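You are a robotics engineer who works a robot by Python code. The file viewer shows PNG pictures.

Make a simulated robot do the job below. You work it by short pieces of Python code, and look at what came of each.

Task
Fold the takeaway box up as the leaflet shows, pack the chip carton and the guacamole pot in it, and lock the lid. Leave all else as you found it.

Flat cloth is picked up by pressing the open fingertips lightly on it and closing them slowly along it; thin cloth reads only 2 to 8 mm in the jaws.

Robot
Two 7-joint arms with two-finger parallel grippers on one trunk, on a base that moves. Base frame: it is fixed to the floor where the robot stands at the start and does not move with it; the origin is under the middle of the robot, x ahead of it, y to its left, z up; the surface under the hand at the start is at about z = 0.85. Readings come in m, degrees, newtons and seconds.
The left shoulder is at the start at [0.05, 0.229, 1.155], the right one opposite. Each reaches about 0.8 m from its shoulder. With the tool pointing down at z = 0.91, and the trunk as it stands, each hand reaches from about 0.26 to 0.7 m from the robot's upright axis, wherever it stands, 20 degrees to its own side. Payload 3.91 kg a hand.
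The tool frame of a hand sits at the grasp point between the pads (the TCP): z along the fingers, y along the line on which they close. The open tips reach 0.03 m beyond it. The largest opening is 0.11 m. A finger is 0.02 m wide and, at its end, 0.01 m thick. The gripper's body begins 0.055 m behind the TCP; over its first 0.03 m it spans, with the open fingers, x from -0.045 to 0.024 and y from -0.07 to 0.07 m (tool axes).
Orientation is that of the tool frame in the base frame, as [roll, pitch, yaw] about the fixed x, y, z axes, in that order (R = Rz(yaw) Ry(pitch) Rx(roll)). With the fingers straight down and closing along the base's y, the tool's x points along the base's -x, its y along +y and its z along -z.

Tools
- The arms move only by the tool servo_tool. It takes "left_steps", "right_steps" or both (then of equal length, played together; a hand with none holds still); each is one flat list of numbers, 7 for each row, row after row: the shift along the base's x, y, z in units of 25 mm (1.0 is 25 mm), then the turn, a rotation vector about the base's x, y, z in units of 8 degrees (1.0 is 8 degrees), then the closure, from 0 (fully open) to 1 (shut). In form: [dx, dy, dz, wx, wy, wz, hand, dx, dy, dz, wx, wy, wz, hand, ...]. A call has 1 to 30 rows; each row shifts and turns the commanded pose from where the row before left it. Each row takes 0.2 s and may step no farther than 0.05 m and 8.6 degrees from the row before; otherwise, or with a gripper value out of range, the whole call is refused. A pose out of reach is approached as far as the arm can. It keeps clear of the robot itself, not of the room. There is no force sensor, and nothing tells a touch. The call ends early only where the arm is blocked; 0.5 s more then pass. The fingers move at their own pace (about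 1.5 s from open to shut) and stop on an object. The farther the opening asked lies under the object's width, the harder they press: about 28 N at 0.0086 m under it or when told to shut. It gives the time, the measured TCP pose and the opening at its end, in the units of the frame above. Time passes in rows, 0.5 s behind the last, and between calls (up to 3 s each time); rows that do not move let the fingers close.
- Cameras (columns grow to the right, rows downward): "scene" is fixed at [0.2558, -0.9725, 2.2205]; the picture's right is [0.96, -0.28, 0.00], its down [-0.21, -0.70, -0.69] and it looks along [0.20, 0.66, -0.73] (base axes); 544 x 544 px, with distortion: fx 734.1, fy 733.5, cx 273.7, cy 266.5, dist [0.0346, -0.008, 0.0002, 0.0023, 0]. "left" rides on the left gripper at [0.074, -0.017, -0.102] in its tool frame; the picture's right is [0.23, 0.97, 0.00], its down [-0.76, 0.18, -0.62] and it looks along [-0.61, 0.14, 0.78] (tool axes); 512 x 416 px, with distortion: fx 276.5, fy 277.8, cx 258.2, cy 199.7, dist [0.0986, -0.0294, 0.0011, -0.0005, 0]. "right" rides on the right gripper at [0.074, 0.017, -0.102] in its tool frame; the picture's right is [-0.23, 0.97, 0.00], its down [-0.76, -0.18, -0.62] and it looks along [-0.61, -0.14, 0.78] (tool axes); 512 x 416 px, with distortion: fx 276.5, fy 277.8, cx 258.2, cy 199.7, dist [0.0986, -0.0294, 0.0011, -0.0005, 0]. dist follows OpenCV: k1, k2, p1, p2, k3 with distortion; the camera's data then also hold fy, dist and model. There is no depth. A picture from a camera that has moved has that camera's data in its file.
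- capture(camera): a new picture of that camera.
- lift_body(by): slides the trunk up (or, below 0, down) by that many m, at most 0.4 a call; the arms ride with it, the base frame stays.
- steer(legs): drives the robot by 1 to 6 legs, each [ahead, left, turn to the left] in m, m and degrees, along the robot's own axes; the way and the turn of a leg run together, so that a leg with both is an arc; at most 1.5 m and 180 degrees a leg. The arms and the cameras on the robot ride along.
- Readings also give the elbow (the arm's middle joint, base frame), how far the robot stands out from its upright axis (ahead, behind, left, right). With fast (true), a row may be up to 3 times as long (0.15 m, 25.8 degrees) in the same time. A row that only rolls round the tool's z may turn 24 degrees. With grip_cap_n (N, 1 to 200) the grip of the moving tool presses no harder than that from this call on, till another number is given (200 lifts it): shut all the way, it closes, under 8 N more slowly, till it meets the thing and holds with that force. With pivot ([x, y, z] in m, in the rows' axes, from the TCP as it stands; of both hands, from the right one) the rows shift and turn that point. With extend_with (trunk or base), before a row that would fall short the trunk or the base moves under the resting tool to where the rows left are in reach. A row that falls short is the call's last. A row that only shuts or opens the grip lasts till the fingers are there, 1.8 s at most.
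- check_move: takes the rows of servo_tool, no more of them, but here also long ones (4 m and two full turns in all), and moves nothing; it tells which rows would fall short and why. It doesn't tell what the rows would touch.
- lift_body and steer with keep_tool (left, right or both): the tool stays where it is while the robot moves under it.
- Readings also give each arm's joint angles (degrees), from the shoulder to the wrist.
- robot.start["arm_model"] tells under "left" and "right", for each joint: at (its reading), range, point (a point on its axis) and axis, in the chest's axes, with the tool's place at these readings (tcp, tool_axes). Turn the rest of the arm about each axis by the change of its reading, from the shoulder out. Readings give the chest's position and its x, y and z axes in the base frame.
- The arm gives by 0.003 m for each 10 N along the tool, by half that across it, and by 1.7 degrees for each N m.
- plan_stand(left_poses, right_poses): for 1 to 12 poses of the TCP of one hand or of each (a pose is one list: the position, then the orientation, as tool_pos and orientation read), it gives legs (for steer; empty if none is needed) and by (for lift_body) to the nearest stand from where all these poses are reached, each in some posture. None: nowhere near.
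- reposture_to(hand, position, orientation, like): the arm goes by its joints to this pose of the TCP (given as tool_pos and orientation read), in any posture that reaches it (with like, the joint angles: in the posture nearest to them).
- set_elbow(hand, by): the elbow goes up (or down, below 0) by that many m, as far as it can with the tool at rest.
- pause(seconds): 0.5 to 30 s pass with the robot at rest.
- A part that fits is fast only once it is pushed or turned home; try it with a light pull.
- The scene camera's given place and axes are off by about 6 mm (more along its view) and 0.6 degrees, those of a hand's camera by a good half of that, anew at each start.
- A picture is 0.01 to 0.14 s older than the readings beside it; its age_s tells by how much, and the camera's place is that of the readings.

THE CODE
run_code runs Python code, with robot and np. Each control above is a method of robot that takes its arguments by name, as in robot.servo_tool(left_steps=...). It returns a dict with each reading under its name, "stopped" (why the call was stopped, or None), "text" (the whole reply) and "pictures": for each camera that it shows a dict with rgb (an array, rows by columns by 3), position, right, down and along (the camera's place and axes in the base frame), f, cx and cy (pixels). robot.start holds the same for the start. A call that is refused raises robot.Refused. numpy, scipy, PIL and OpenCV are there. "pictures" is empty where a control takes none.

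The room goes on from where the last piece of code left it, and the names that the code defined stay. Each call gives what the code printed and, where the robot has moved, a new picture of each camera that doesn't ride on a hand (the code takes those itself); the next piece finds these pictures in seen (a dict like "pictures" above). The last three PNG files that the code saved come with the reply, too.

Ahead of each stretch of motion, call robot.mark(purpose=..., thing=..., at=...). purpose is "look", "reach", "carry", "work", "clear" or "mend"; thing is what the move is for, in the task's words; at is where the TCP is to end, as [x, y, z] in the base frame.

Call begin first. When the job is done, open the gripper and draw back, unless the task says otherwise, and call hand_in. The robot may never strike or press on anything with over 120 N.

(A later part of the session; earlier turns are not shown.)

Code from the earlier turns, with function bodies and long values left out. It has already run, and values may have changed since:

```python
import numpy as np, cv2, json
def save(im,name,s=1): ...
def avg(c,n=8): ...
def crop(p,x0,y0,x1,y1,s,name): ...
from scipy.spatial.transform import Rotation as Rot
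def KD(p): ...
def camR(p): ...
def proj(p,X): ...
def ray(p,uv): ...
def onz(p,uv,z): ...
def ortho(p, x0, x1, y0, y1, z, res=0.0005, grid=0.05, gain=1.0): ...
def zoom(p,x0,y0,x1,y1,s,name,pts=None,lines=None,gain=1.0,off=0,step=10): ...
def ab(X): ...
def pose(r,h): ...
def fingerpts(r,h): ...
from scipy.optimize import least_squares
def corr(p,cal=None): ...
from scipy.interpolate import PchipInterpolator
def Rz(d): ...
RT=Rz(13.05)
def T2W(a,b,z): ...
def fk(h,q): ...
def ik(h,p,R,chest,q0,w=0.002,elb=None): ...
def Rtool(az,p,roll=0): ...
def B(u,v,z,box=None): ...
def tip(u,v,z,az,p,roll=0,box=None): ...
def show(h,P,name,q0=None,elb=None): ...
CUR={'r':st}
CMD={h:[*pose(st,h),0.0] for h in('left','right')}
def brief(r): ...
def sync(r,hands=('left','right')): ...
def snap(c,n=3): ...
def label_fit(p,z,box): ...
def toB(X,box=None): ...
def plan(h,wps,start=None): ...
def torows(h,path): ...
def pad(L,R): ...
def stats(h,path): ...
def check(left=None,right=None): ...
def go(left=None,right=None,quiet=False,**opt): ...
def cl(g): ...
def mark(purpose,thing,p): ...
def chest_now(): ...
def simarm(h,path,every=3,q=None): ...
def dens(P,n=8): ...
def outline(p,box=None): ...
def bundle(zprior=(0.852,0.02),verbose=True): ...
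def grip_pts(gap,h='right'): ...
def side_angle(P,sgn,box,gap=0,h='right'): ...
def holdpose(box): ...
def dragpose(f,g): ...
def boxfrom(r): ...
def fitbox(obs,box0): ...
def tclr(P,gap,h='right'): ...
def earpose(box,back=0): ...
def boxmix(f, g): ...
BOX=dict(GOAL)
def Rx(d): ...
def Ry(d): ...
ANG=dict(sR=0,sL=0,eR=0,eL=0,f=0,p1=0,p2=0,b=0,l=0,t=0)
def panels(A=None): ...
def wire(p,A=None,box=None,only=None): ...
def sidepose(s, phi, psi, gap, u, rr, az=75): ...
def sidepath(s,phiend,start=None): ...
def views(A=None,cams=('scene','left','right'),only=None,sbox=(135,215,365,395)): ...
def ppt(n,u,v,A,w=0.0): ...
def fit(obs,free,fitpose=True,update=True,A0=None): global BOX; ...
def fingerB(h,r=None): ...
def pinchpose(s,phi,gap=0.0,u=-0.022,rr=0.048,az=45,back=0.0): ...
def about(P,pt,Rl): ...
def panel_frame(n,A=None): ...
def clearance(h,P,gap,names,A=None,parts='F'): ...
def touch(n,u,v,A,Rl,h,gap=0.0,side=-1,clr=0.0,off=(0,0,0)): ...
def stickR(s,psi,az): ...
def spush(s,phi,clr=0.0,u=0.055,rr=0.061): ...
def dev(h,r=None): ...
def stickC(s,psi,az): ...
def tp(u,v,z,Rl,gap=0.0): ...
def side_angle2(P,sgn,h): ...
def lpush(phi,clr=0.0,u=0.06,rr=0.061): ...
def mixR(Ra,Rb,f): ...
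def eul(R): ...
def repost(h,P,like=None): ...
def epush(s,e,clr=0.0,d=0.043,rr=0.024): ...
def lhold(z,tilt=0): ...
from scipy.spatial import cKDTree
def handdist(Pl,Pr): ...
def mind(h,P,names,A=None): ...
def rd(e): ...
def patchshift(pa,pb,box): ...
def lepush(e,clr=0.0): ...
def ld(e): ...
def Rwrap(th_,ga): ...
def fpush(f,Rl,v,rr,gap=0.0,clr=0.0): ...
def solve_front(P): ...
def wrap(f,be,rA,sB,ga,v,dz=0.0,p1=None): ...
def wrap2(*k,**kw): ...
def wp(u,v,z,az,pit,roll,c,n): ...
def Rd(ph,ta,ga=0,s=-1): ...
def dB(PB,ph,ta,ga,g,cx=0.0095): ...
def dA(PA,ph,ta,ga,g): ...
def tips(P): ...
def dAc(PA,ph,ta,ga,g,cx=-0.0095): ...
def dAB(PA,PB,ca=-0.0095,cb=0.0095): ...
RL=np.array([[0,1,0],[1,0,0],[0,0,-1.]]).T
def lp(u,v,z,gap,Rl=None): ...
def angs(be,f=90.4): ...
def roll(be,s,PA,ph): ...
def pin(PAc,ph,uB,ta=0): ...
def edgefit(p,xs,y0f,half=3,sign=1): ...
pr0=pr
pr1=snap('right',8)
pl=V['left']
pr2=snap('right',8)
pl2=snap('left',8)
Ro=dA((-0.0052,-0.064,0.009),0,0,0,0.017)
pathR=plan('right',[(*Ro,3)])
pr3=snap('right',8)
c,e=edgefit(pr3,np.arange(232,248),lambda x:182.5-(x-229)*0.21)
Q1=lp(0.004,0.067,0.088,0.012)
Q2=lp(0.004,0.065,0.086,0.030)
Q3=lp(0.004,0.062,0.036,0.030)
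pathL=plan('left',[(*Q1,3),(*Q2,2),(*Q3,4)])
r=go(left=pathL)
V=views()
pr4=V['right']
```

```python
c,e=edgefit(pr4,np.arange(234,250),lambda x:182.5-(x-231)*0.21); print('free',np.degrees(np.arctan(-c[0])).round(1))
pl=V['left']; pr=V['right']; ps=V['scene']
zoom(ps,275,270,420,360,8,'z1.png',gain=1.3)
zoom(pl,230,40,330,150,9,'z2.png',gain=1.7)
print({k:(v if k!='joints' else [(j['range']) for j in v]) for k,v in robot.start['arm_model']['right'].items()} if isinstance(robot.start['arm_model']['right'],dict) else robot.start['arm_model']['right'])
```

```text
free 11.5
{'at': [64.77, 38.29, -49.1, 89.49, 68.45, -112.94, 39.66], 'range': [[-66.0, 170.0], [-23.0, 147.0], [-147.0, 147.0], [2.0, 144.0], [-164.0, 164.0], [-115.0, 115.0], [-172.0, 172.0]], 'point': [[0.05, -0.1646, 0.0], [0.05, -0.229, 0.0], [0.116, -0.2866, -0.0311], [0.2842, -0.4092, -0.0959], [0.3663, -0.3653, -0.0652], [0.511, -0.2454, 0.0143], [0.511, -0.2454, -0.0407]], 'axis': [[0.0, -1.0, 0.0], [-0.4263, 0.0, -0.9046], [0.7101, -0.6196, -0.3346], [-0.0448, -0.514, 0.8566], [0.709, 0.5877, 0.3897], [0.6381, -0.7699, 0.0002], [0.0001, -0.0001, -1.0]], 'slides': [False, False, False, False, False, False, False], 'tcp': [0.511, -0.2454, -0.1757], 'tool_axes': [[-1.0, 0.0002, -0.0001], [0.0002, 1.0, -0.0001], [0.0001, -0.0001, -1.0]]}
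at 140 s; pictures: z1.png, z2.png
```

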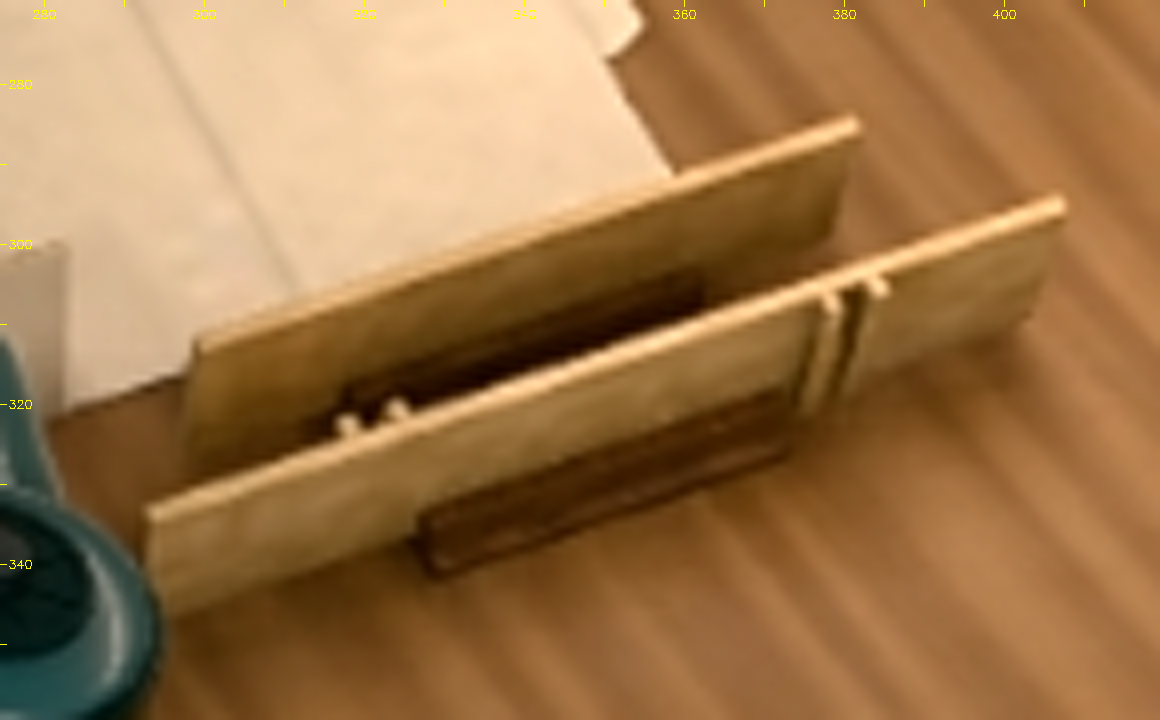

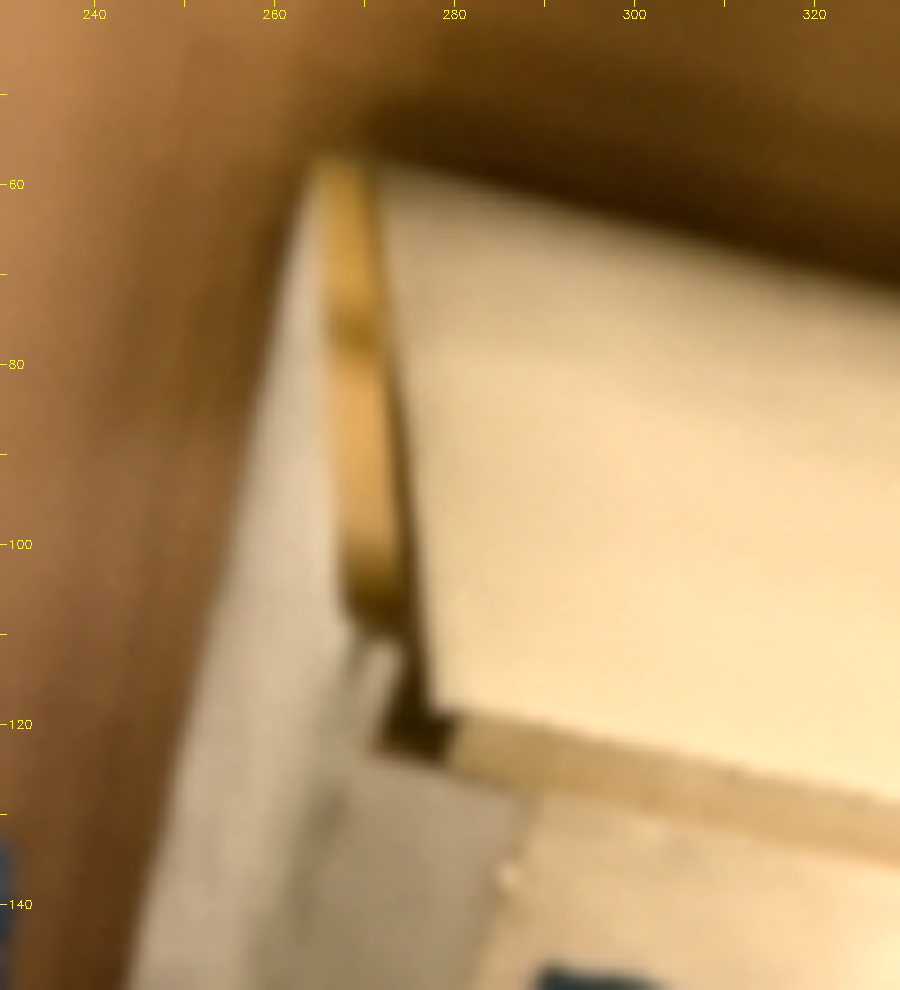

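```python
cs=corr(ps)
for nm,bot,top in (('p1 front',(297.5,330),(299,312.5)),('p1 far',(378,300),(381,284.5)),('p2 front',(294.5,347.5),(293.3,333.5)),('p2 far',(403.5,309.5),(407,294.8))):
    X=onz(cs,[bot],0.8505)[0]; zs=np.linspace(0.86,0.95,91); e=[np.linalg.norm(proj(cs,np.array([[X[0],X[1],z]]))[0]-top) for z in zs]; print(nm,ab(X).round(3),zs[np.argmin(e)].round(3),np.min(e).round(1),ab(onz(cs,[top],0.905)).round(3))
# refit box
obs=[(pl,'f',-.078,.103,-.0011,(268,109)),(pl,'f',0,.103,0,(268,57)),(pl,'base',.132,.102,.001,(486,111)),
(pr,'f',0,-.103,0,(255,81.5)),(pr,'f',-.078,-.103,-.0011,(256.5,163)),(pr,'sR',.131,-.102,0,(8,135.5)),(ps,'l',.345,.103,0,(327.6,242.7)),(ps,'sL',.131,.181,0,(252.2,243.3)),(ps,'sR',.131,-.181,0,(282,300))]
b,A=fit(obs,['f','sL','sR'],update=True)
BOX0=dict(BOX)
def pose_in(box,tilt,lift,Pb):
    """Pb=(p,R) in box axes; box tipped about its front foot by tilt and lifted"""
    Rw=Rz(box['yaw'])@Ry(-tilt); piv=np.array([-0.0011,0,-0.0022]); return B(*piv,box=box)+[0,0,lift]+Rw@(Pb[0]-piv),Rw@Pb[1]
def lidgrip(b_,l_,uf,depth,psi):
    """TCP pose in box axes for a pinch on the lid's right edge, camera towards the tongue"""
    o,M=panel_frame('l',dict(b=b_,l=l_)); d,vv,n=M.T; s,c=np.sin(np.radians(psi)),np.cos(np.radians(psi))
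    z=c*vv+s*d; x=c*d-s*vv; Rl=np.c_[x,np.cross(z,x),z]; tip=o+M@np.array([uf,-0.103+depth,0]); return tip-0.03*z,Rl
BOX1={'o':T2W(0.508,0.092,0.8525),'yaw':13.05-3.0}
GL=(np.array([0.0033,0.062,0.066]),RL)
qL=np.array(r['left_joint angles']); qR=np.array(r['right_joint angles'])
for tilt,lift in((20,0.04),(25,0.03),(30,0.01)):
    pL=pose_in(BOX1,tilt,lift,GL); pth=plan('left',[(*pL,1.0,8)]); print('tilt',tilt); simarm('left',pth,every=8)
    pR=pose_in(BOX1,tilt,lift,lidgrip(0,0,0.305,0.04,20)); print((RT.T@pR[0]).round(3))
    q,ep,er,pts=ik('right',*pR,chest_now(),np.array([60,40,-110,70,-60,-50,0.])); print(q.round(0),round(ep,4),round(er,1),(RT.T@pts[3]).round(3),(RT.T@pts[5]).round(3))
    F,Bd=grip_pts(0.03); X=(pR[0]+Bd@pR[1].T)@RT; print('lowest',X[X[:,2].argmin()].round(3))
```

```text
p1 front [[ 0.63  -0.077]] 0.915 0.9 [[ 0.637 -0.071]]
p1 far [[ 0.851 -0.095]] 0.908 0.6 [[ 0.854 -0.094]]
p2 front [[ 0.597 -0.118]] 0.902 1.7 [[ 0.593 -0.118]]
p2 far [[ 0.887 -0.151]] 0.905 0.6 [[ 0.888 -0.152]]
resid [-0.4 -1.6 -0.5 -2.2 -1.9 -0.2 -0.9 -1.3 -0.5  0.6 -1.3 -1.1  1.7  0.9  0.7 -0.3  0.2 -0.1]
box T [0.4978 0.0835 0.8525] yaw -9.11 {'f': 89.5, 'sL': 90.8, 'sR': 90.6}
tilt 20
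7 [ 92.  50. -97. 118.  71. -75. -28.] err 0.000 0.0 elb [0.267 0.412 1.164] wr [0.426 0.158 1.134]
[ 0.779 -0.014  0.993]
[ 69.   3. -60.  13. -14.  56. -41.] 0.0002 0.1 [ 0.427 -0.252  1.055] [ 0.709 -0.189  0.971]
lowest [ 0.722 -0.103  0.899]
tilt 25
7 [ 90.  52. -98. 123.  62. -72. -24.] err 0.000 0.0 elb [0.258 0.419 1.154] wr [0.405 0.159 1.116]
[ 0.769 -0.013  1.006]
[  84.    5. -144.   29. -100.  -60.  116.] 0.0 0.0 [ 0.443 -0.269  1.109] [ 0.701 -0.188  0.979]
lowest [ 0.72  -0.103  0.908]
tilt 30
7 [  86.   53. -100.  126.   51.  -69.  -19.] err 0.000 0.0 elb [0.25  0.424 1.139] wr [0.385 0.161 1.086]
[ 0.757 -0.012  1.009]
[  86.    8. -141.   36. -100.  -60.  107.] 0.0 0.0 [ 0.445 -0.282  1.12 ] [ 0.692 -0.188  0.977]
lowest [ 0.717 -0.103  0.908]
at 140 s; pictures: none, as the robot has not moved
```

```python
BOXU={'o':T2W(0.505,0.065,0.8525),'yaw':13.05-24.0}; TU,LU=15,0.10
BOX1={'o':T2W(0.505,0.092,0.8525),'yaw':13.05-5.0}
def mixbox(b0,b1,t): return {'o':b0['o']*(1-t)+b1['o']*t,'yaw':b0['yaw']*(1-t)+b1['yaw']*t}
def rackclr(P,gap,h='right'):
    X=(P[0]+np.concatenate(grip_pts(gap,h))@P[1].T)@RT
    a=X[:,0]; bl=-0.068-(a-0.63)*0.1; br=-0.15-(a-0.63)*0.1
    d=np.sqrt(np.maximum(0.59-a,0)**2+np.maximum(np.maximum(X[:,1]-bl,br-X[:,1]),0)**2+np.maximum(X[:,2]-0.913,0)**2)
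    return round(float(d.min()),3),round(float(X[:,2].min()-0.8505),3)
UF,DEP,PSI=0.305,0.04,8
pLU=pose_in(BOXU,TU,LU,GL); gR=pose_in(BOXU,TU,LU,lidgrip(0,0,UF,DEP,PSI)); gR0=pose_in(BOXU,TU,LU,lidgrip(0,0,UF-0.01,-0.035,PSI))
Rs=tuple(CMD['right']); R1=(Rs[0]+[0,0,0.085],Rs[1],cl(0.025))
R2=(T2W(0.53,-0.14,1.01),mixR(Rs[1],gR0[1],0.35),cl(0.035))
pathR=plan('right',[(*R1,4),(*R2,6),(*gR0,cl(0.04),12)]); print(stats('right',pathR)); qR=simarm('right',pathR,every=3)
Ls=tuple(CMD['left']); Lg=(*pose_in(BOX,0,0,GL),1.0); Lm=(*pose_in(mixbox(BOX,BOXU,0.15),9,0.05,GL),1.0)
pathL=plan('left',[(*Lg,5),(*Lg,3),(*Lm,6),(*pLU,1.0,8)]); print(stats('left',pathL)); qL=simarm('left',pathL,every=4)
print([round(handdist(a,b),3) for a,b in zip(pathL,pathR)]); print([rackclr(P,0.04) for P in pathR[::2]])
qR=simarm('right',plan('right',[(*gR,1.0,4)],start=pathR[-1]),every=4,q=qR)
def state(t,bb,ll):
    bx=mixbox(BOXU,BOX1,min(1,t*1.35)); return (*pose_in(bx,TU*(1-t),LU*(1-t),GL),1.0),(*pose_in(bx,TU*(1-t),LU*(1-t),lidgrip(bb,ll,UF,DEP,PSI)),1.0)
seq=[(0.25,20,0),(0.5,40,0),(0.75,60,0),(1,80,2),(1,90,8),(1,85,45),(1,80,85),(1,90,82)]
for s in seq:
    a,b_=state(*s); qR,ep,er,pts=ik('right',b_[0],b_[1],chest_now(),qR); qL,_,_,pl_=ik('left',a[0],a[1],chest_now(),qL)
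    print(s,qR.round(0),round(ep,3),(RT.T@pts[3]).round(2),(RT.T@pts[5]).round(2),rackclr(b_,0.002),round(handdist(a,b_),3),'Lelb',(RT.T@pl_[3]).round(3))
```

```text
(22, np.float64(0.0384), np.float64(8.99))
2 [ 85.   8. -86.  87.  85. -94.   4.] err 0.000 0.0 elb [ 0.446 -0.278  1.133] wr [0.49  0.019 1.15 ]
5 [ 88.  17. -84.  98.  83. -93.   2.] err 0.000 0.0 elb [ 0.445 -0.324  1.15 ] wr [ 0.475 -0.027  1.181]
8 [ 87.  44. -84. 123.  67. -80. -13.] err 0.000 0.0 elb [ 0.396 -0.46   1.149] wr [ 0.438 -0.164  1.175]
11 [ 83.  56. -84. 126.  53. -61. -27.] err 0.000 0.0 elb [ 0.352 -0.513  1.137] wr [ 0.443 -0.227  1.148]
14 [ 77.  64. -85. 119.  41. -31. -41.] err 0.000 0.0 elb [ 0.319 -0.539  1.124] wr [ 0.477 -0.284  1.103]
17 [ 75.  63. -90. 103.  34.   2. -50.] err 0.000 0.0 elb [ 0.321 -0.537  1.117] wr [ 0.533 -0.332  1.056]
20 [ 74.  58. -91.  87.  29.  25. -53.] err 0.000 0.0 elb [ 0.341 -0.518  1.106] wr [ 0.584 -0.359  1.025]
21 [ 73.  56. -91.  83.  28.  29. -53.] err 0.000 0.0 elb [ 0.346 -0.513  1.103] wr [ 0.593 -0.364  1.02 ]
(22, np.float64(0.0111), np.float64(2.25))
3 [ 90.  38. -98.  97.  89. -82. -46.] err 0.000 0.0 elb [0.315 0.368 1.153] wr [0.511 0.144 1.108]
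7 [ 90.  38. -98.  97.  89. -82. -46.] err 0.000 0.0 elb [0.315 0.368 1.153] wr [0.511 0.144 1.108]
11 [ 92.  41. -97. 104.  86. -81. -44.] err 0.000 0.0 elb [0.302 0.382 1.166] wr [0.487 0.147 1.138]
15 [ 95.  44. -94. 108.  86. -80. -46.] err 0.000 0.0 elb [0.292 0.391 1.178] wr [0.471 0.149 1.17 ]
19 [ 97.  43. -92. 108.  88. -80. -54.] err 0.000 0.0 elb [0.292 0.389 1.187] wr [0.471 0.148 1.194]
21 [ 98.  43. -91. 107.  88. -79. -56.] err 0.000 0.0 elb [0.293 0.389 1.189] wr [0.472 0.148 1.201]
[np.float64(0.032), np.float64(0.031), np.float64(0.031), np.float64(0.032), np.float64(0.044), np.float64(0.072), np.float64(0.11), np.float64(0.149), np.float64(0.181), np.float64(0.198), np.float64(0.205), np.float64(0.212), np.float64(0.221), np.float64(0.232), np.float64(0.24), np.float64(0.247), np.float64(0.253), np.float64(0.259), np.float64(0.265), np.float64(0.27), np.float64(0.274), np.float64(0.278)]
[(0.076, 0.029), (0.096, 0.08), (0.097, 0.104), (0.082, 0.111), (0.085, 0.115), (0.076, 0.119), (0.064, 0.123), (0.068, 0.129), (0.074, 0.116), (0.08, 0.104), (0.084, 0.097)]
3 [ 75.  44. -91.  73.  28.  26. -53.] err 0.000 0.0 elb [ 0.389 -0.46   1.096] wr [ 0.633 -0.299  1.023]
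(0.25, 20, 0) [ 76.  36. -91.  64.  22.  34. -61.] 0.0 [ 0.41 -0.42  1.09] [ 0.66 -0.27  1.03] (0.039, 0.098) 0.215 Lelb [0.296 0.386 1.182]
(0.5, 40, 0) [ 76.  29. -89.  57.  16.  42. -73.] 0.0 [ 0.42 -0.39  1.09] [ 0.67 -0.24  1.02] (0.039, 0.101) 0.189 Lelb [0.299 0.384 1.173]
(0.75, 60, 0) [ 74.  24. -88.  53.  12.  48. -87.] 0.0 [ 0.43 -0.36  1.08] [ 0.67 -0.2   1.01] (0.038, 0.101) 0.154 Lelb [0.302 0.382 1.164]
(1, 80, 2) [  68.   29.  -82.   66.    7.   44. -107.] 0.0 [ 0.41 -0.39  1.05] [ 0.63 -0.2   0.99] (0.036, 0.085) 0.109 Lelb [0.312 0.372 1.152]
(1, 90, 8) [  64.   33.  -79.   77.    3.   40. -121.] 0.0 [ 0.4  -0.41  1.04] [ 0.6  -0.2   0.99] (0.039, 0.088) 0.087 Lelb [0.312 0.372 1.152]
(1, 85, 45) [  58.   34.  -73.   82.   -8.   40. -148.] 0.0 [ 0.38 -0.42  1.02] [ 0.58 -0.2   0.98] (0.019, 0.058) 0.079 Lelb [0.312 0.372 1.152]
(1, 80, 85) [  47.   31.  -62.   81.  -30.   44. -172.] 0.0 [ 0.36 -0.41  0.98] [ 0.57 -0.2   0.95] (0.0, 0.02) 0.08 Lelb [0.312 0.372 1.152]
(1, 90, 82) [  39.   29.  -53.   85.  -42.   46. -172.] 0.0 [ 0.34 -0.4   0.95] [ 0.55 -0.19  0.94] (0.002, 0.016) 0.081 Lelb [0.312 0.372 1.152]
at 140 s; pictures: none, as the robot has not moved
```

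```python
GL=(np.array([0.0030,0.028,0.064]),RL)
BOXU={'o':T2W(0.510,0.075,0.8525),'yaw':13.05-22.0}; TU,LU=14,0.095
UF,DEP,PSI=0.312,0.04,8
pLU=pose_in(BOXU,TU,LU,GL); gR=pose_in(BOXU,TU,LU,lidgrip(0,0,UF,DEP,PSI)); gR0=pose_in(BOXU,TU,LU,lidgrip(0,0,UF-0.008,-0.03,PSI))
Rs=tuple(CMD['right']); R1=(Rs[0]+[0,-0.004,0.082],Rs[1],cl(0.028))
R2=(T2W(0.54,-0.125,1.015),mixR(Rs[1],gR0[1],0.3),cl(0.035))
pathR=plan('right',[(*R1,4),(*R2,6),(*gR0,cl(0.04),14)]); print(stats('right',pathR)); qR=simarm('right',pathR,every=4)
Ls=tuple(CMD['left']); Lg=pose_in(BOX,0,0,GL); Lm=(*pose_in(mixbox(BOX,BOXU,0.1),8,0.05,GL),1.0)
pathL=[Ls]*5+plan('left',[(*Lg,cl(0.02),3),(*Lg,1.0,2),(*Lg,1.0,2),(*Lm,5),(*pLU,1.0,7)]); print(stats('left',pathL)); qL=simarm('left',pathL,every=4)
print([round(float(handdist(a,b)),3) for a,b in zip(pathL,pathR)]); print([rackclr(P,0.04) for P in pathR[::2]])
print([mind('right',P,['f','sR','i']) for P in pathR[:10]])
check(pathL,pathR)
```

```text
(24, np.float64(0.0347), np.float64(7.7))
3 [ 86.   9. -85.  88.  86. -95.   4.] err 0.000 0.0 elb [ 0.446 -0.282  1.14 ] wr [0.489 0.015 1.163]
7 [ 89.  32. -83. 112.  76. -88.  -7.] err 0.000 0.0 elb [ 0.425 -0.405  1.155] wr [ 0.463 -0.109  1.189]
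11 [ 85.  50. -83. 120.  59. -67. -26.] err 0.000 0.0 elb [ 0.376 -0.487  1.14 ] wr [ 0.465 -0.2    1.163]
15 [ 77.  59. -84. 113.  47. -32. -45.] err 0.000 0.0 elb [ 0.34  -0.522  1.12 ] wr [ 0.502 -0.269  1.106]
19 [  83.   56. -101.   93.   43.   11.  -55.] err 0.000 0.0 elb [ 0.353 -0.512  1.131] wr [ 0.571 -0.324  1.045]
23 [  81.   49. -103.   74.   36.   35.  -55.] err 0.000 0.0 elb [ 0.377 -0.483  1.119] wr [ 0.624 -0.35   1.013]
(24, np.float64(0.0148), np.float64(2.43))
3 [ 90.  38. -98.  97.  89. -82. -46.] err 0.000 0.0 elb [0.315 0.368 1.153] wr [0.51  0.143 1.108]
7 [ 89.  33. -98.  98.  88. -82. -42.] err 0.000 0.0 elb [0.329 0.35  1.151] wr [0.505 0.111 1.106]
11 [ 89.  33. -98.  98.  88. -82. -42.] err 0.000 0.0 elb [0.329 0.35  1.151] wr [0.505 0.111 1.106]
15 [ 93.  37. -96. 106.  86. -81. -38.] err 0.000 0.0 elb [0.316 0.367 1.169] wr [0.478 0.115 1.145]
19 [ 96.  39. -94. 109.  86. -81. -42.] err 0.000 0.0 elb [0.307 0.375 1.182] wr [0.466 0.119 1.176]
23 [ 97.  40. -92. 108.  87. -80. -50.] err 0.000 0.0 elb [0.305 0.377 1.189] wr [0.466 0.123 1.195]
[0.033, 0.033, 0.033, 0.035, 0.046, 0.061, 0.08, 0.107, 0.137, 0.154, 0.163, 0.171, 0.178, 0.185, 0.193, 0.203, 0.214, 0.225, 0.235, 0.243, 0.249, 0.256, 0.261, 0.265]
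[(0.075, 0.028), (0.095, 0.076), (0.094, 0.103), (0.082, 0.116), (0.085, 0.122), (0.074, 0.123), (0.061, 0.123), (0.063, 0.125), (0.066, 0.123), (0.069, 0.109), (0.067, 0.097), (0.068, 0.089)]
[0.005, 0.007, 0.009, 0.017, 0.025, 0.032, 0.044, 0.067, 0.089, 0.099]
left (24, np.float64(0.0148), np.float64(2.43))
right (24, np.float64(0.0347), np.float64(7.7))
every row is in reach
at 140 s; pictures: scene
```

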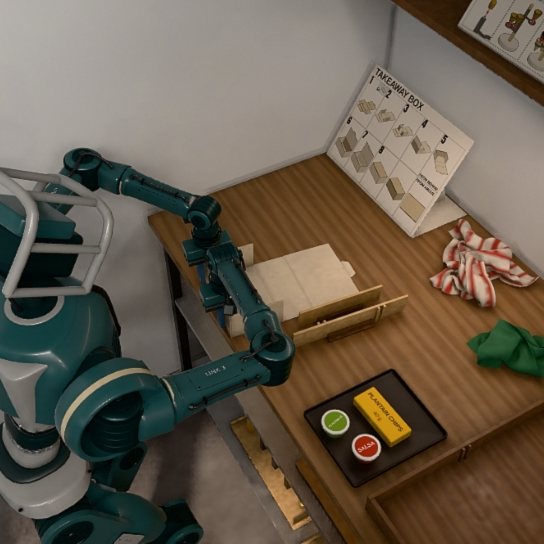

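```python
def boxfrom(PL):
    Rw=PL[1]@GL[1].T; return PL[0]-Rw@GL[0],Rw
def cloud(A=None,names=('base','sR','sL','f','b','l','t'),st=0.006):
    flat=panels({k:0 for k in ANG}); out=[]
    for n in names:
        o,M=panel_frame(n,A); lo,hi=flat[n][:-1,:2].min(0),flat[n][:-1,:2].max(0)
        g=np.array([(a,b_,0) for a in np.linspace(lo[0],hi[0],int((hi[0]-lo[0])/st)+2) for b_ in np.linspace(lo[1],hi[1],int((hi[1]-lo[1])/st)+2)]); out.append(o+g@M.T)
    return np.concatenate(out)
def boxclr(PL,P,h,A=None,names=('base','sR','sL','f','b','l','t'),parts='FB'):
    o,Rw=boxfrom(PL); C=o+cloud(A,names)@Rw.T; F,Bd=grip_pts(0.11*(1-P[2]),h); Q=np.concatenate([F]*('F' in parts)+[Bd]*('B' in parts))
    return round(float(cKDTree(C).query(P[0]+Q@P[1].T)[0].min()),3)
def boxrack(PL,A=None):
    o,Rw=boxfrom(PL); X=(o+cloud(A)@Rw.T)@RT; a=X[:,0]; bl=-0.072-(a-0.63)*0.09; br=-0.15-(a-0.63)*0.1
    return round(float(np.sqrt(np.maximum(0.615-a,0)**2+np.maximum(np.maximum(X[:,1]-bl,br-X[:,1]),0)**2+np.maximum(X[:,2]-0.913,0)**2).min()),3)
Lm=(*pose_in({'o':BOX['o']+RT@np.array([0.002,0.003,0]),'yaw':BOX['yaw']},9,0.052,GL),1.0)
pathL=[Ls]*5+plan('left',[(*Lg,cl(0.02),3),(*Lg,1.0,2),(*Lg,1.0,2),(*Lm,5),(*pLU,1.0,7)])
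print([boxclr(a,b_,'right') for a,b_ in zip(pathL[8:],pathR[8:])]); print([boxrack(a) for a in pathL[11:]])
mark('reach','lid of the takeaway box',gR0[0])
r=go(left=pathL,right=pathR,grip_cap_n=200)
def held(r=None):
    r=r or CUR['r']; return boxfrom(pose(r,'left'))
def wire2(p,oR,A=None,only=None):
    c=corr(p); return [proj(c,oR[0]+P@oR[1].T) for n,P in panels(A).items() if only is None or n in only]
def views2(A=None,cams=('scene','left','right'),only=None,sbox=(165,190,395,370),oR=None):
    out={}; oR=oR or held()
    for c in cams:
        p=snap(c,5 if c=='scene' else 3); out[c]=p
        if c=='scene': zoom(p,*sbox,5,'v_s.png',gain=1.3,lines=wire2(p,oR,A,only))
        else: zoom(p,0,0,512,330,2.4,'v_%s.png'%c[0],lines=wire2(p,oR,A,only),step=20)
    return out
V=views2()
```

```text
[0.089, 0.099, 0.101, 0.103, 0.103, 0.1, 0.102, 0.11, 0.112, 0.103, 0.091, 0.077, 0.062, 0.048, 0.039, 0.035]
[0.016, 0.017, 0.018, 0.019, 0.029, 0.037, 0.04, 0.043, 0.048, 0.054, 0.06, 0.066, 0.069]
left [0.4717 0.2183 1.0104] dev mm [ 0.4  0.4 -0.1] deg [-0.1 -0.3  0.3] gap 0.0088 q [97.5, 40.3, -92.0, 108.5, 87.3, -79.9, -49.9] elbowT [0.303 0.377 1.187]
right [ 0.7431 -0.018   1.0188] dev mm [ 1.5 -0.3 -0.5] deg [-0.2 -0.1 -0.1] gap 0.0391 q [84.2, 48.3, -108.1, 73.5, 40.9, 36.5, -57.6] elbowT [ 0.379 -0.482  1.13 ]
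t 145.5 chest [0.0736, -0.0552, 1.1549] [0.0729, -0.058, 20.0]
at 146 s; pictures: scene, v_s.png, v_l.png, v_r.png
```

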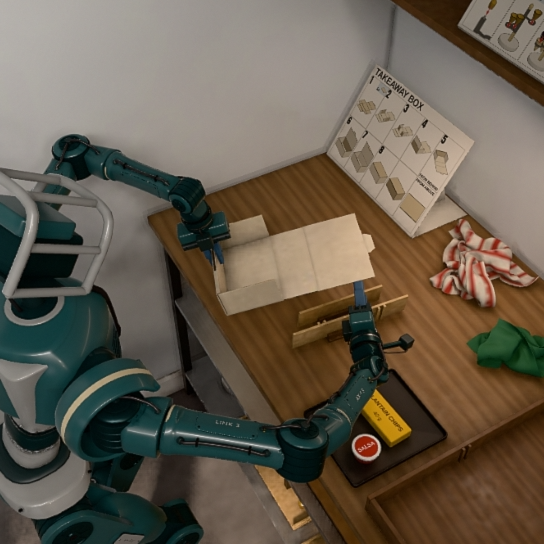

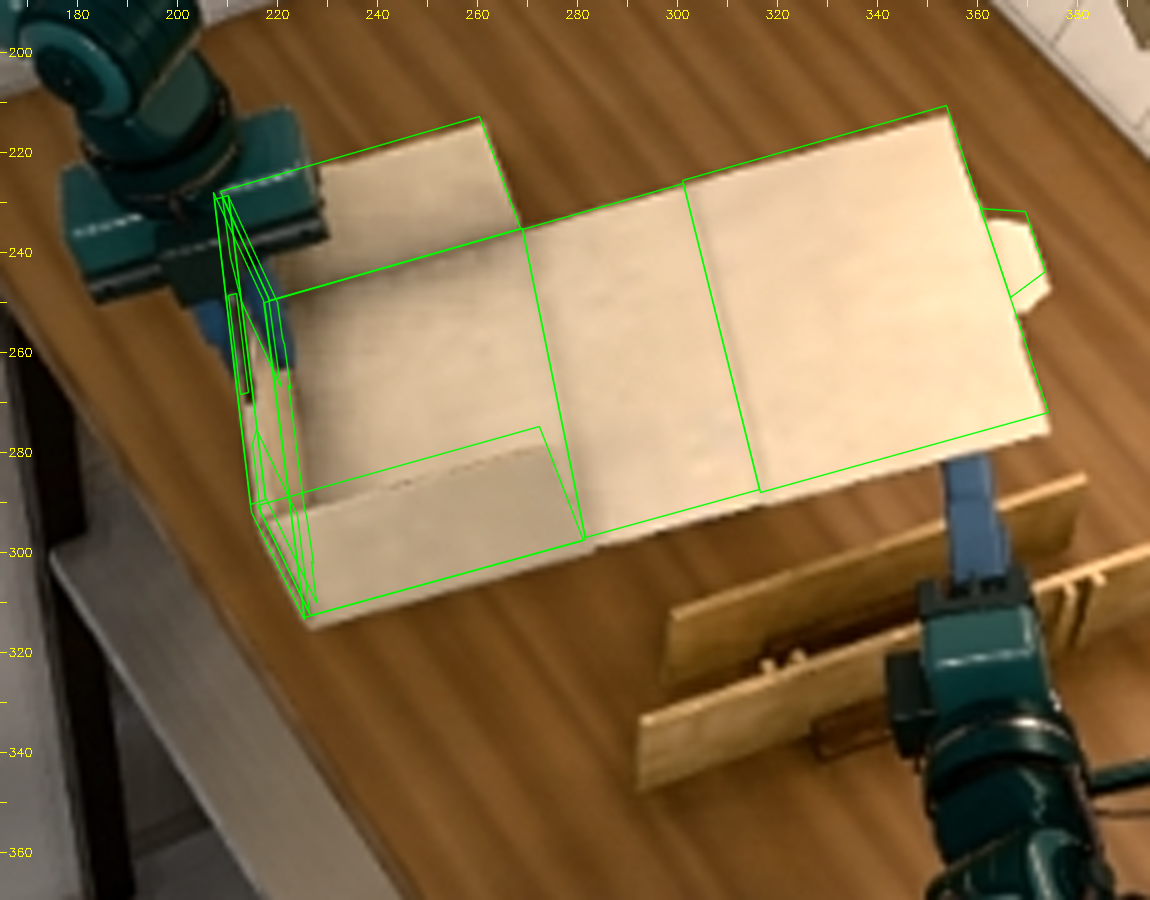

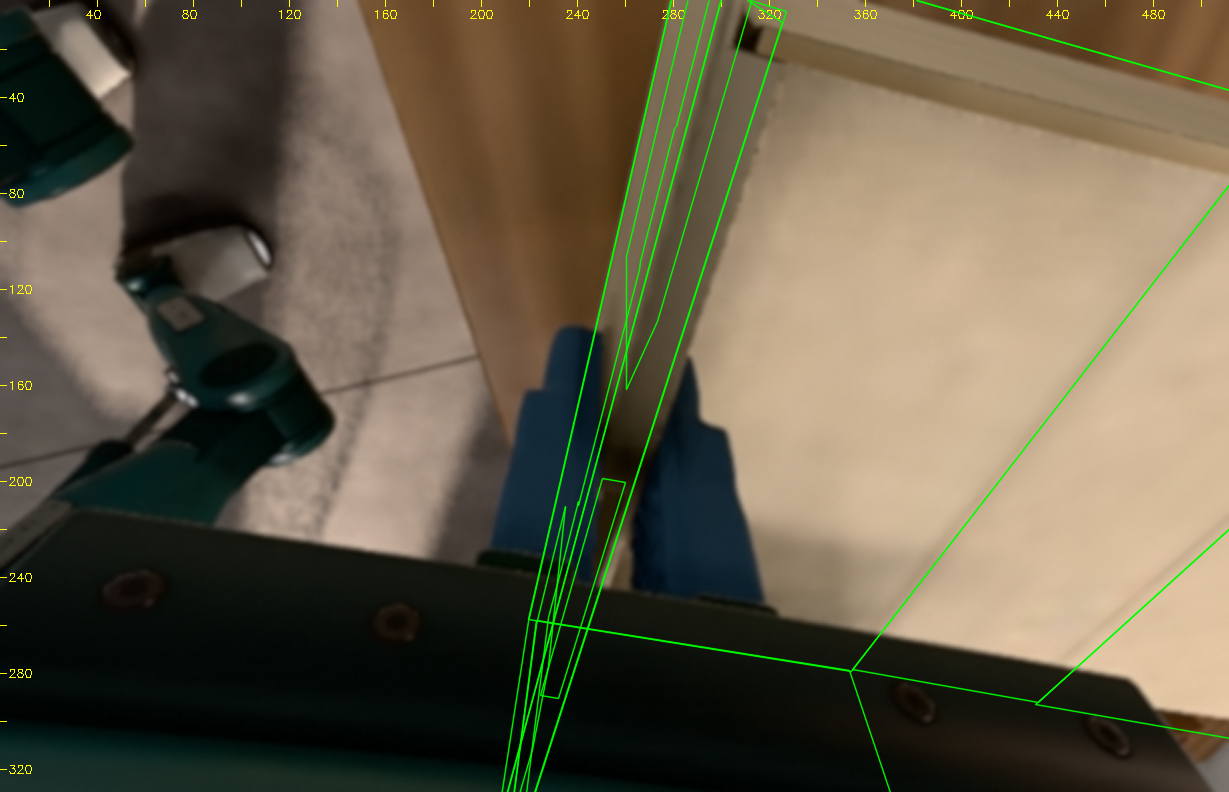

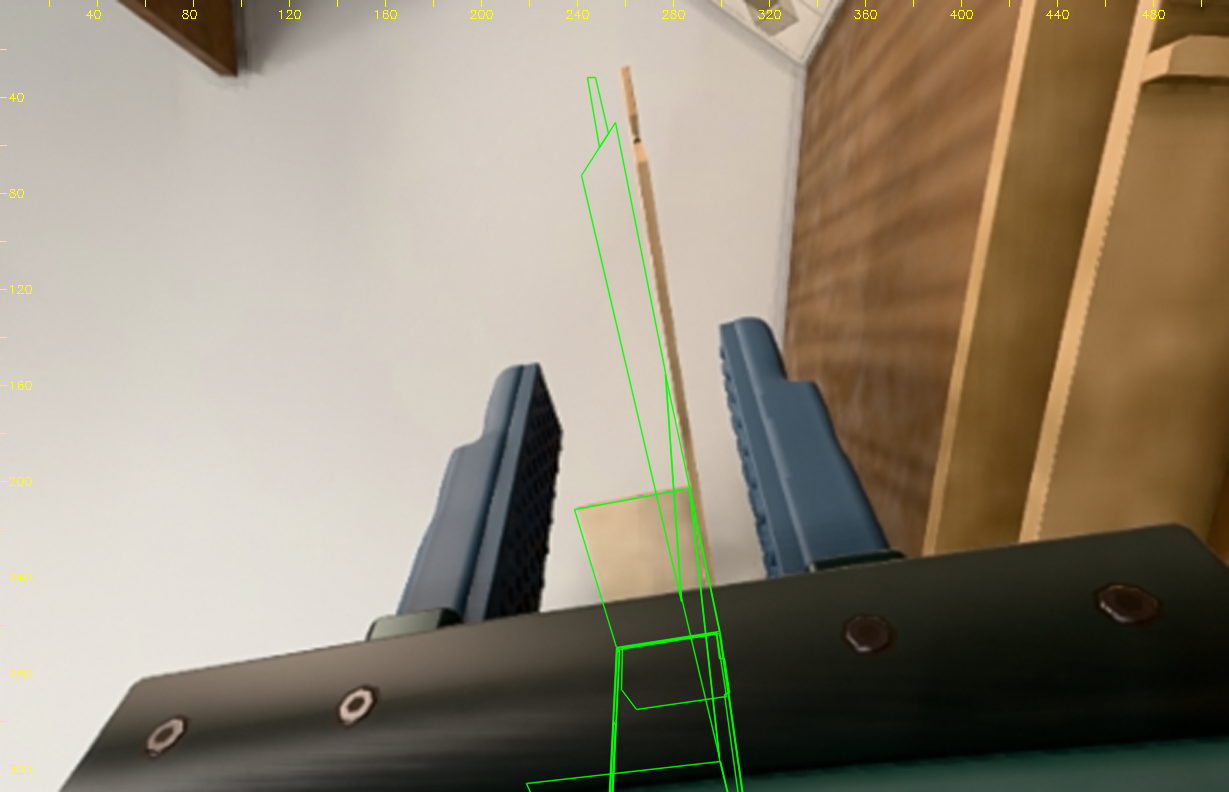

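```python
pl=V['left']; pr=V['right']; ps=V['scene']
def fit6(obs,free,oR,A0=None,wprior=1.0):
    A0={**ANG,**(A0 or {})}
    def un(x): return (oR[0]+oR[1]@x[:3],oR[1]@Rot.from_rotvec(x[3:6]).as_matrix()),{**A0,**dict(zip(free,x[6:]))}
    x0=np.r_[np.zeros(6),[A0[k] for k in free]]
    def f(x):
        (o,R_),A=un(x)
        return np.concatenate([(proj(corr(p),(o+R_@ppt(n,u,v,A,w))[None])[0]-uv)*(1 if p['name']=='scene' else .5) for p,n,u,v,w,uv in obs]+[x[:3]*50*wprior,x[3:6]*3*wprior,(x[6:]-x0[6:])*.01])
    s=least_squares(f,x0,x_scale=[.001]*3+[.01]*3+[1]*len(free)); o2,A=un(s.x)
    print('resid',s.fun[:2*len(obs)].round(1)); print('d mm',(s.x[:3]*1000).round(1),'deg',np.degrees(s.x[3:6]).round(1),{k:round(float(A[k]),1) for k in free})
    return o2,A
ANG.update(sL=91.5,sR=91,f=89.7)
obs=[(ps,'sL',.131,.181,0,(260.3,214)),(ps,'base',.132,.102,0,(269,235.5)),(ps,'l',.213,.103,0,(301,226.5)),(ps,'l',.345,.103,0,(353.6,212)),(ps,'l',.345,-.103,0,(374,276)),(ps,'l',.213,-.103,0,(317,290.5)),(ps,'sR',.131,-.102,0,(283,299.5)),(ps,'f',0,-.103,0,(226,315)),(ps,'sR',.131,-.181,0,(273.5,278)),
(pr,'l',.345,-.103,0,(266,66)),(pr,'t',.364,-.02,0,(260,28)),(pr,'sL',.131,.181,0,(239.5,210.5)),(pl,'p',-.078,.098,-.0011,(305,20)),(pl,'p',-.085,.098,-.0011,(324,25))]
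oR,A=fit6(obs,['b','l'],held())
zoom(pr,0,0,512,330,2.4,'v_r.png',step=20,lines=wire2(pr,oR,A)); zoom(ps,165,190,395,370,5,'v_s.png',gain=1.3,lines=wire2(ps,oR,A))
```

```text
resid [ 0.8  0.3 -0.2  0.1 -0.2 -0.2  0.3  0.4  1.  -0.2  0.4 -0.  -0.9  0.4  0.2  0.1  0.9 -0.2  0.2  0.1 -0.3  0.2 -0.3  1.1 -1.8 -0.6  1.7  0.5]
d mm [-0.3 -1.3 -1.5] deg [2.  1.3 0.3] {'b': 0.8, 'l': -1.7}
at 146 s; pictures: v_r.png, v_s.png
```

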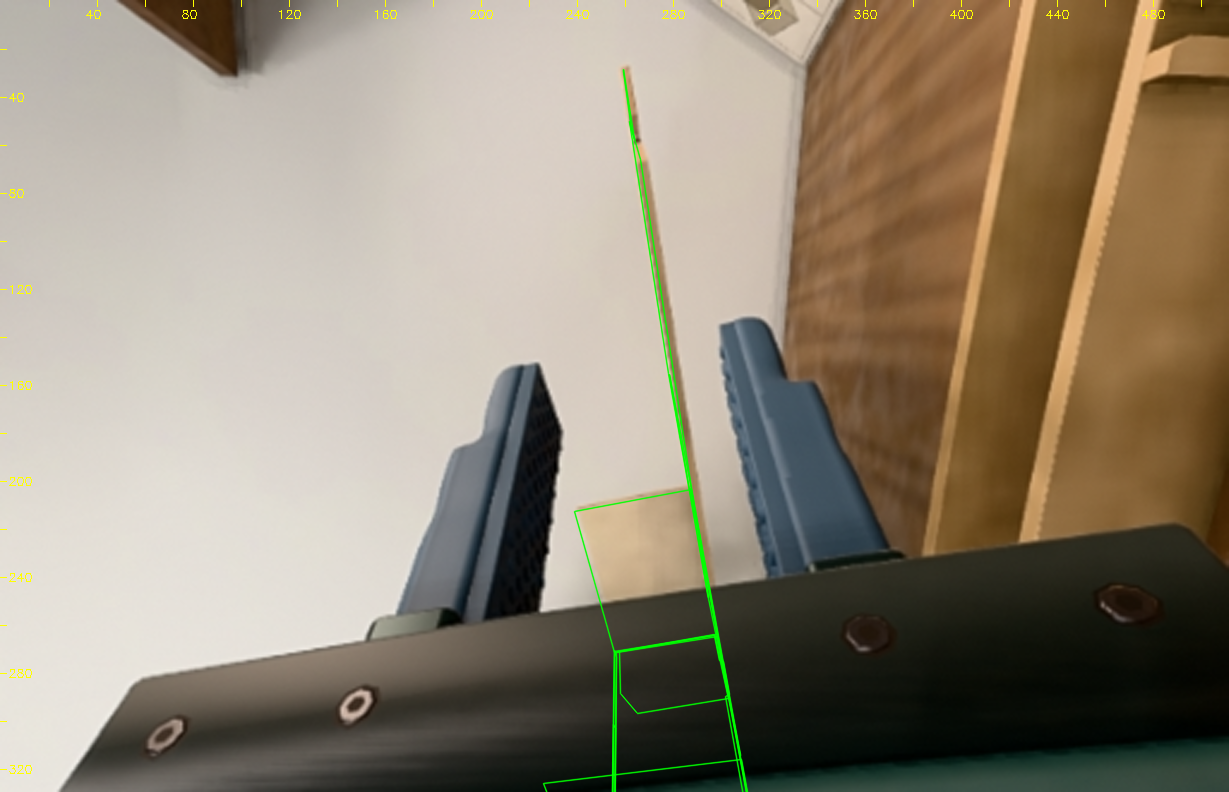

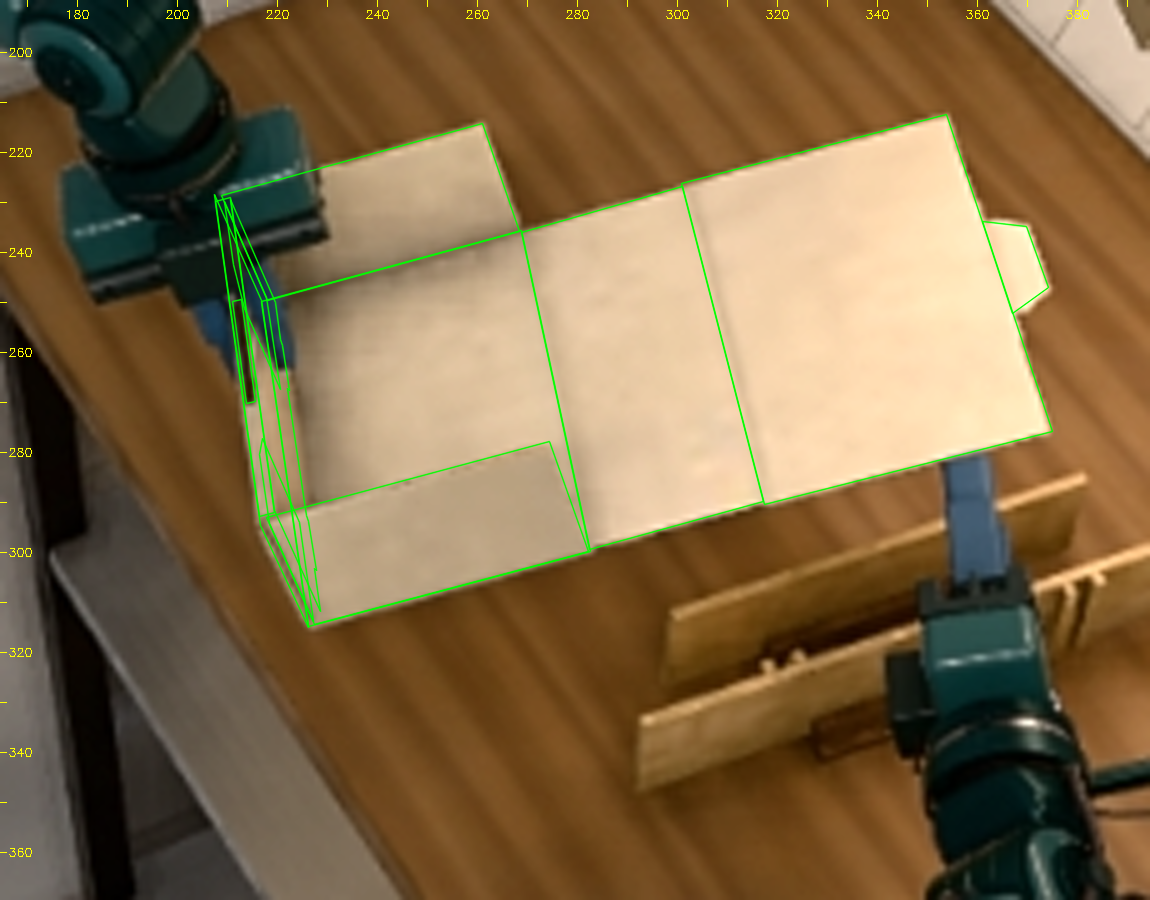

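```python
Lc=CMD['left']; GL=(oR[1].T@(Lc[0]-oR[0]),oR[1].T@Lc[1]); print(GL[0])
def onbox(oR_,Pb): return oR_[0]+oR_[1]@Pb[0],oR_[1]@Pb[1]
def boxR(box,tilt,lift):
    Rw=Rz(box['yaw'])@Ry(-tilt); piv=np.array([-0.0011,0,-0.0022]); return B(*piv,box=box)+[0,0,lift]-Rw@piv,Rw
gR=onbox(oR,lidgrip(A['b'],A['l'],UF,DEP,PSI)); gRm=onbox(oR,lidgrip(A['b'],A['l'],UF-0.003,0.0,PSI))
pathG=plan('right',[(*gRm,cl(0.032),3),(*gR,cl(0.014),3),(*gR,1.0,2)]); pathG+=[pathG[-1]]*2
print([boxclr(Lc,P,'right',A,('l',),'F') for P in pathG])
BOX1={'o':T2W(0.512,0.090,0.8525),'yaw':13.05-6.0}
def chain(keys):
    """keys: (rows, mix towards BOX1, lift, b, l); first key is the start"""
    ts=np.cumsum([k[0] for k in keys]); Y=PchipInterpolator(ts,np.array([k[1:] for k in keys]))(np.arange(ts[0]+1,ts[-1]+1)); PL=[];PR=[]
    o1,R1_=boxR(BOX1,0,0)
    for m,lift,bb,ll in Y:
        o=oR[0]*(1-m)+o1*m; o[2]=0.8525+lift; Rw=mixR(oR[1],R1_,m)
        PL.append((*onbox((o,Rw),GL),1.0)); PR.append((*onbox((o,Rw),lidgrip(bb,ll,UF,DEP,PSI)),1.0))
    return PL,PR,Y
l0=oR[0][2]-0.8525
K1=[(0,0,l0,A['b'],A['l']),(4,0.2,0.088,22,2),(5,0.55,0.072,58,9),(6,0.85,0.06,91,18)]
K2=[(0,0.85,0.06,91,18),(3,0.9,0.06,72,52),(4,0.95,0.06,47,84),(3,1,0.035,52,62),(4,1,0.0,55,50)]
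qR=simarm('right',pathG,every=20); qL=None
for K in (K1,K2):
    PL,PR,Y=chain(K); 
    qR=simarm('right',PR,every=4,q=qR); qL=simarm('left',PL,every=7,q=qL)
    print('rack',[rackclr(P,0.002)[0] for P in PR]); print('lid-left',[boxclr(a,a,'left',dict(b=y[2],l=y[3]),('l','t'),'B') for a,y in zip(PL,Y)]); print('hands',[round(float(handdist(a,b_)),3) for a,b_ in zip(PL,PR)])
    print('right-side',[boxclr(a,b_,'right',dict(b=y[2],l=y[3]),('sR',)) for a,b_,y in zip(PL,PR,Y)],'boxrack',min(boxrack(a,dict(b=y[2],l=y[3])) for a,y in zip(PL,Y)))
    print([round(float(np.degrees(Rot.from_matrix(a[1]@b_[1].T).magnitude())),1) for a,b_ in zip(PR[1:],PR[:-1])])
```

```text
[0.0017 0.0311 0.0647]
[0.026, 0.018, 0.016, 0.013, 0.01, 0.007, 0.003, 0.0, 0.0, 0.0]
9 [  82.   34. -107.   59.   43.   38.  -54.] err 0.000 0.0 elb [ 0.417 -0.418  1.11 ] wr [ 0.665 -0.288  1.   ]
3 [  84.   35. -103.   63.   37.   37.  -71.] err 0.000 0.0 elb [ 0.418 -0.42   1.124] wr [ 0.665 -0.271  1.04 ]
7 [ 84.  37. -96.  73.  29.  34. -97.] err 0.000 0.0 elb [ 0.414 -0.43   1.126] wr [ 0.641 -0.24   1.07 ]
11 [  80.   39.  -90.   85.   21.   31. -121.] err 0.000 0.0 elb [ 0.405 -0.441  1.111] wr [ 0.602 -0.217  1.072]
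14 [  75.   41.  -86.   91.   15.   30. -137.] err 0.000 0.0 elb [ 0.398 -0.448  1.093] wr [ 0.574 -0.205  1.061]
6 [ 97.  38. -93. 104.  90. -83. -47.] err 0.000 0.0 elb [0.312 0.369 1.183] wr [0.485 0.123 1.183]
13 [ 95.  36. -94.  99.  93. -84. -44.] err 0.000 0.0 elb [0.319 0.362 1.176] wr [0.505 0.126 1.168]
14 [ 95.  36. -94.  99.  93. -85. -44.] err 0.000 0.0 elb [0.319 0.361 1.176] wr [0.507 0.126 1.167]
rack [0.026, 0.035, 0.045, 0.056, 0.067, 0.078, 0.089, 0.099, 0.108, 0.116, 0.12, 0.119, 0.115, 0.11, 0.105]
lid-left [0.182, 0.176, 0.17, 0.164, 0.156, 0.146, 0.136, 0.126, 0.116, 0.106, 0.094, 0.082, 0.063, 0.044, 0.025]
hands [0.225, 0.216, 0.206, 0.196, 0.184, 0.172, 0.16, 0.149, 0.14, 0.123, 0.106, 0.09, 0.075, 0.064, 0.056]
right-side [0.125, 0.118, 0.109, 0.101, 0.092, 0.083, 0.075, 0.069, 0.065, 0.062, 0.06, 0.059, 0.054, 0.049, 0.045] boxrack 0.034
[5.4, 5.9, 6.3, 7.1, 7.9, 8.2, 8.1, 7.5, 6.9, 6.7, 6.5, 6.3, 6.1, 5.8]
3 [  73.   37.  -85.   83.    8.   37. -149.] err 0.000 0.0 elb [ 0.404 -0.432  1.082] wr [ 0.598 -0.206  1.042]
7 [  72.   33.  -86.   74.    7.   43. -149.] err 0.000 0.0 elb [ 0.411 -0.413  1.075] wr [ 0.623 -0.206  1.023]
11 [  72.   30.  -89.   66.   13.   47. -134.] err 0.000 0.0 elb [ 0.418 -0.395  1.071] wr [ 0.64  -0.206  1.   ]
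13 [  71.   29.  -89.   63.   14.   48. -133.] err 0.000 0.0 elb [ 0.417 -0.389  1.064] wr [ 0.643 -0.206  0.984]
6 [ 95.  36. -94.  97.  94. -86. -43.] err 0.000 0.0 elb [0.321 0.359 1.176] wr [0.512 0.127 1.167]
13 [ 89.  35. -98.  96.  89. -80. -43.] err 0.000 0.0 elb [0.324 0.356 1.149] wr [0.514 0.128 1.107]
rack [0.095, 0.083, 0.072, 0.061, 0.05, 0.042, 0.039, 0.04, 0.041, 0.04, 0.037, 0.033, 0.027, 0.02]
lid-left [0.021, 0.017, 0.014, 0.012, 0.012, 0.018, 0.019, 0.025, 0.041, 0.055, 0.062, 0.069, 0.073, 0.075]
hands [0.055, 0.056, 0.056, 0.058, 0.061, 0.064, 0.065, 0.067, 0.074, 0.08, 0.083, 0.086, 0.088, 0.089]
right-side [0.042, 0.04, 0.04, 0.04, 0.04, 0.035, 0.032, 0.037, 0.04, 0.04, 0.04, 0.041, 0.041, 0.042] boxrack 0.04
[4.9, 3.7, 2.7, 2.1, 1.3, 0.4, 3.9, 7.7, 6.0, 3.2, 2.8, 2.0, 1.0]
at 146 s; pictures: none, as the robot has not moved
```

```python
mark('reach','lid of the takeaway box',gR[0])
r=go(right=pathG,quiet=True); print(r['right_finger_gap'],dev('right'),dev('left'))
if 0.0005<r['right_finger_gap']<0.004:
    PL,PR,Y=chain(K1); print(stats('right',PR),stats('left',PL))
    mark('work','back wall of the takeaway box',PR[-1][0])
    r=go(left=PL,right=PR)
    V=views2(dict(b=91,l=18))
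```

```text
0.0023 [ 1.3 -1.3 -0.7] [ 0.6  0.4 -0.2]
(15, np.float64(0.0192), np.float64(8.24)) (15, np.float64(0.0039), np.float64(1.51))
left [0.4758 0.2334 0.9756] dev mm [ 0.3  1.6 -1.7] deg [ 0.4  0.1 -0. ] gap 0.0088 q [94.7, 36.0, -93.8, 98.4, 92.5, -85.2, -43.8] elbowT [0.322 0.362 1.174]
right [0.5814 0.116  1.085 ] dev mm [ 1.5 -0.2 -0.4] deg [ 0.3  0.2 -0.4] gap 0.0023 q [75.8, 40.8, -86.9, 91.5, 16.6, 29.5, -138.0] elbowT [ 0.399 -0.447  1.094]
t 151.9 chest [0.0729, -0.0548, 1.1538] [0.0729, -0.058, 20.0]
at 152 s; pictures: scene, v_s.png, v_l.png, v_r.png
```

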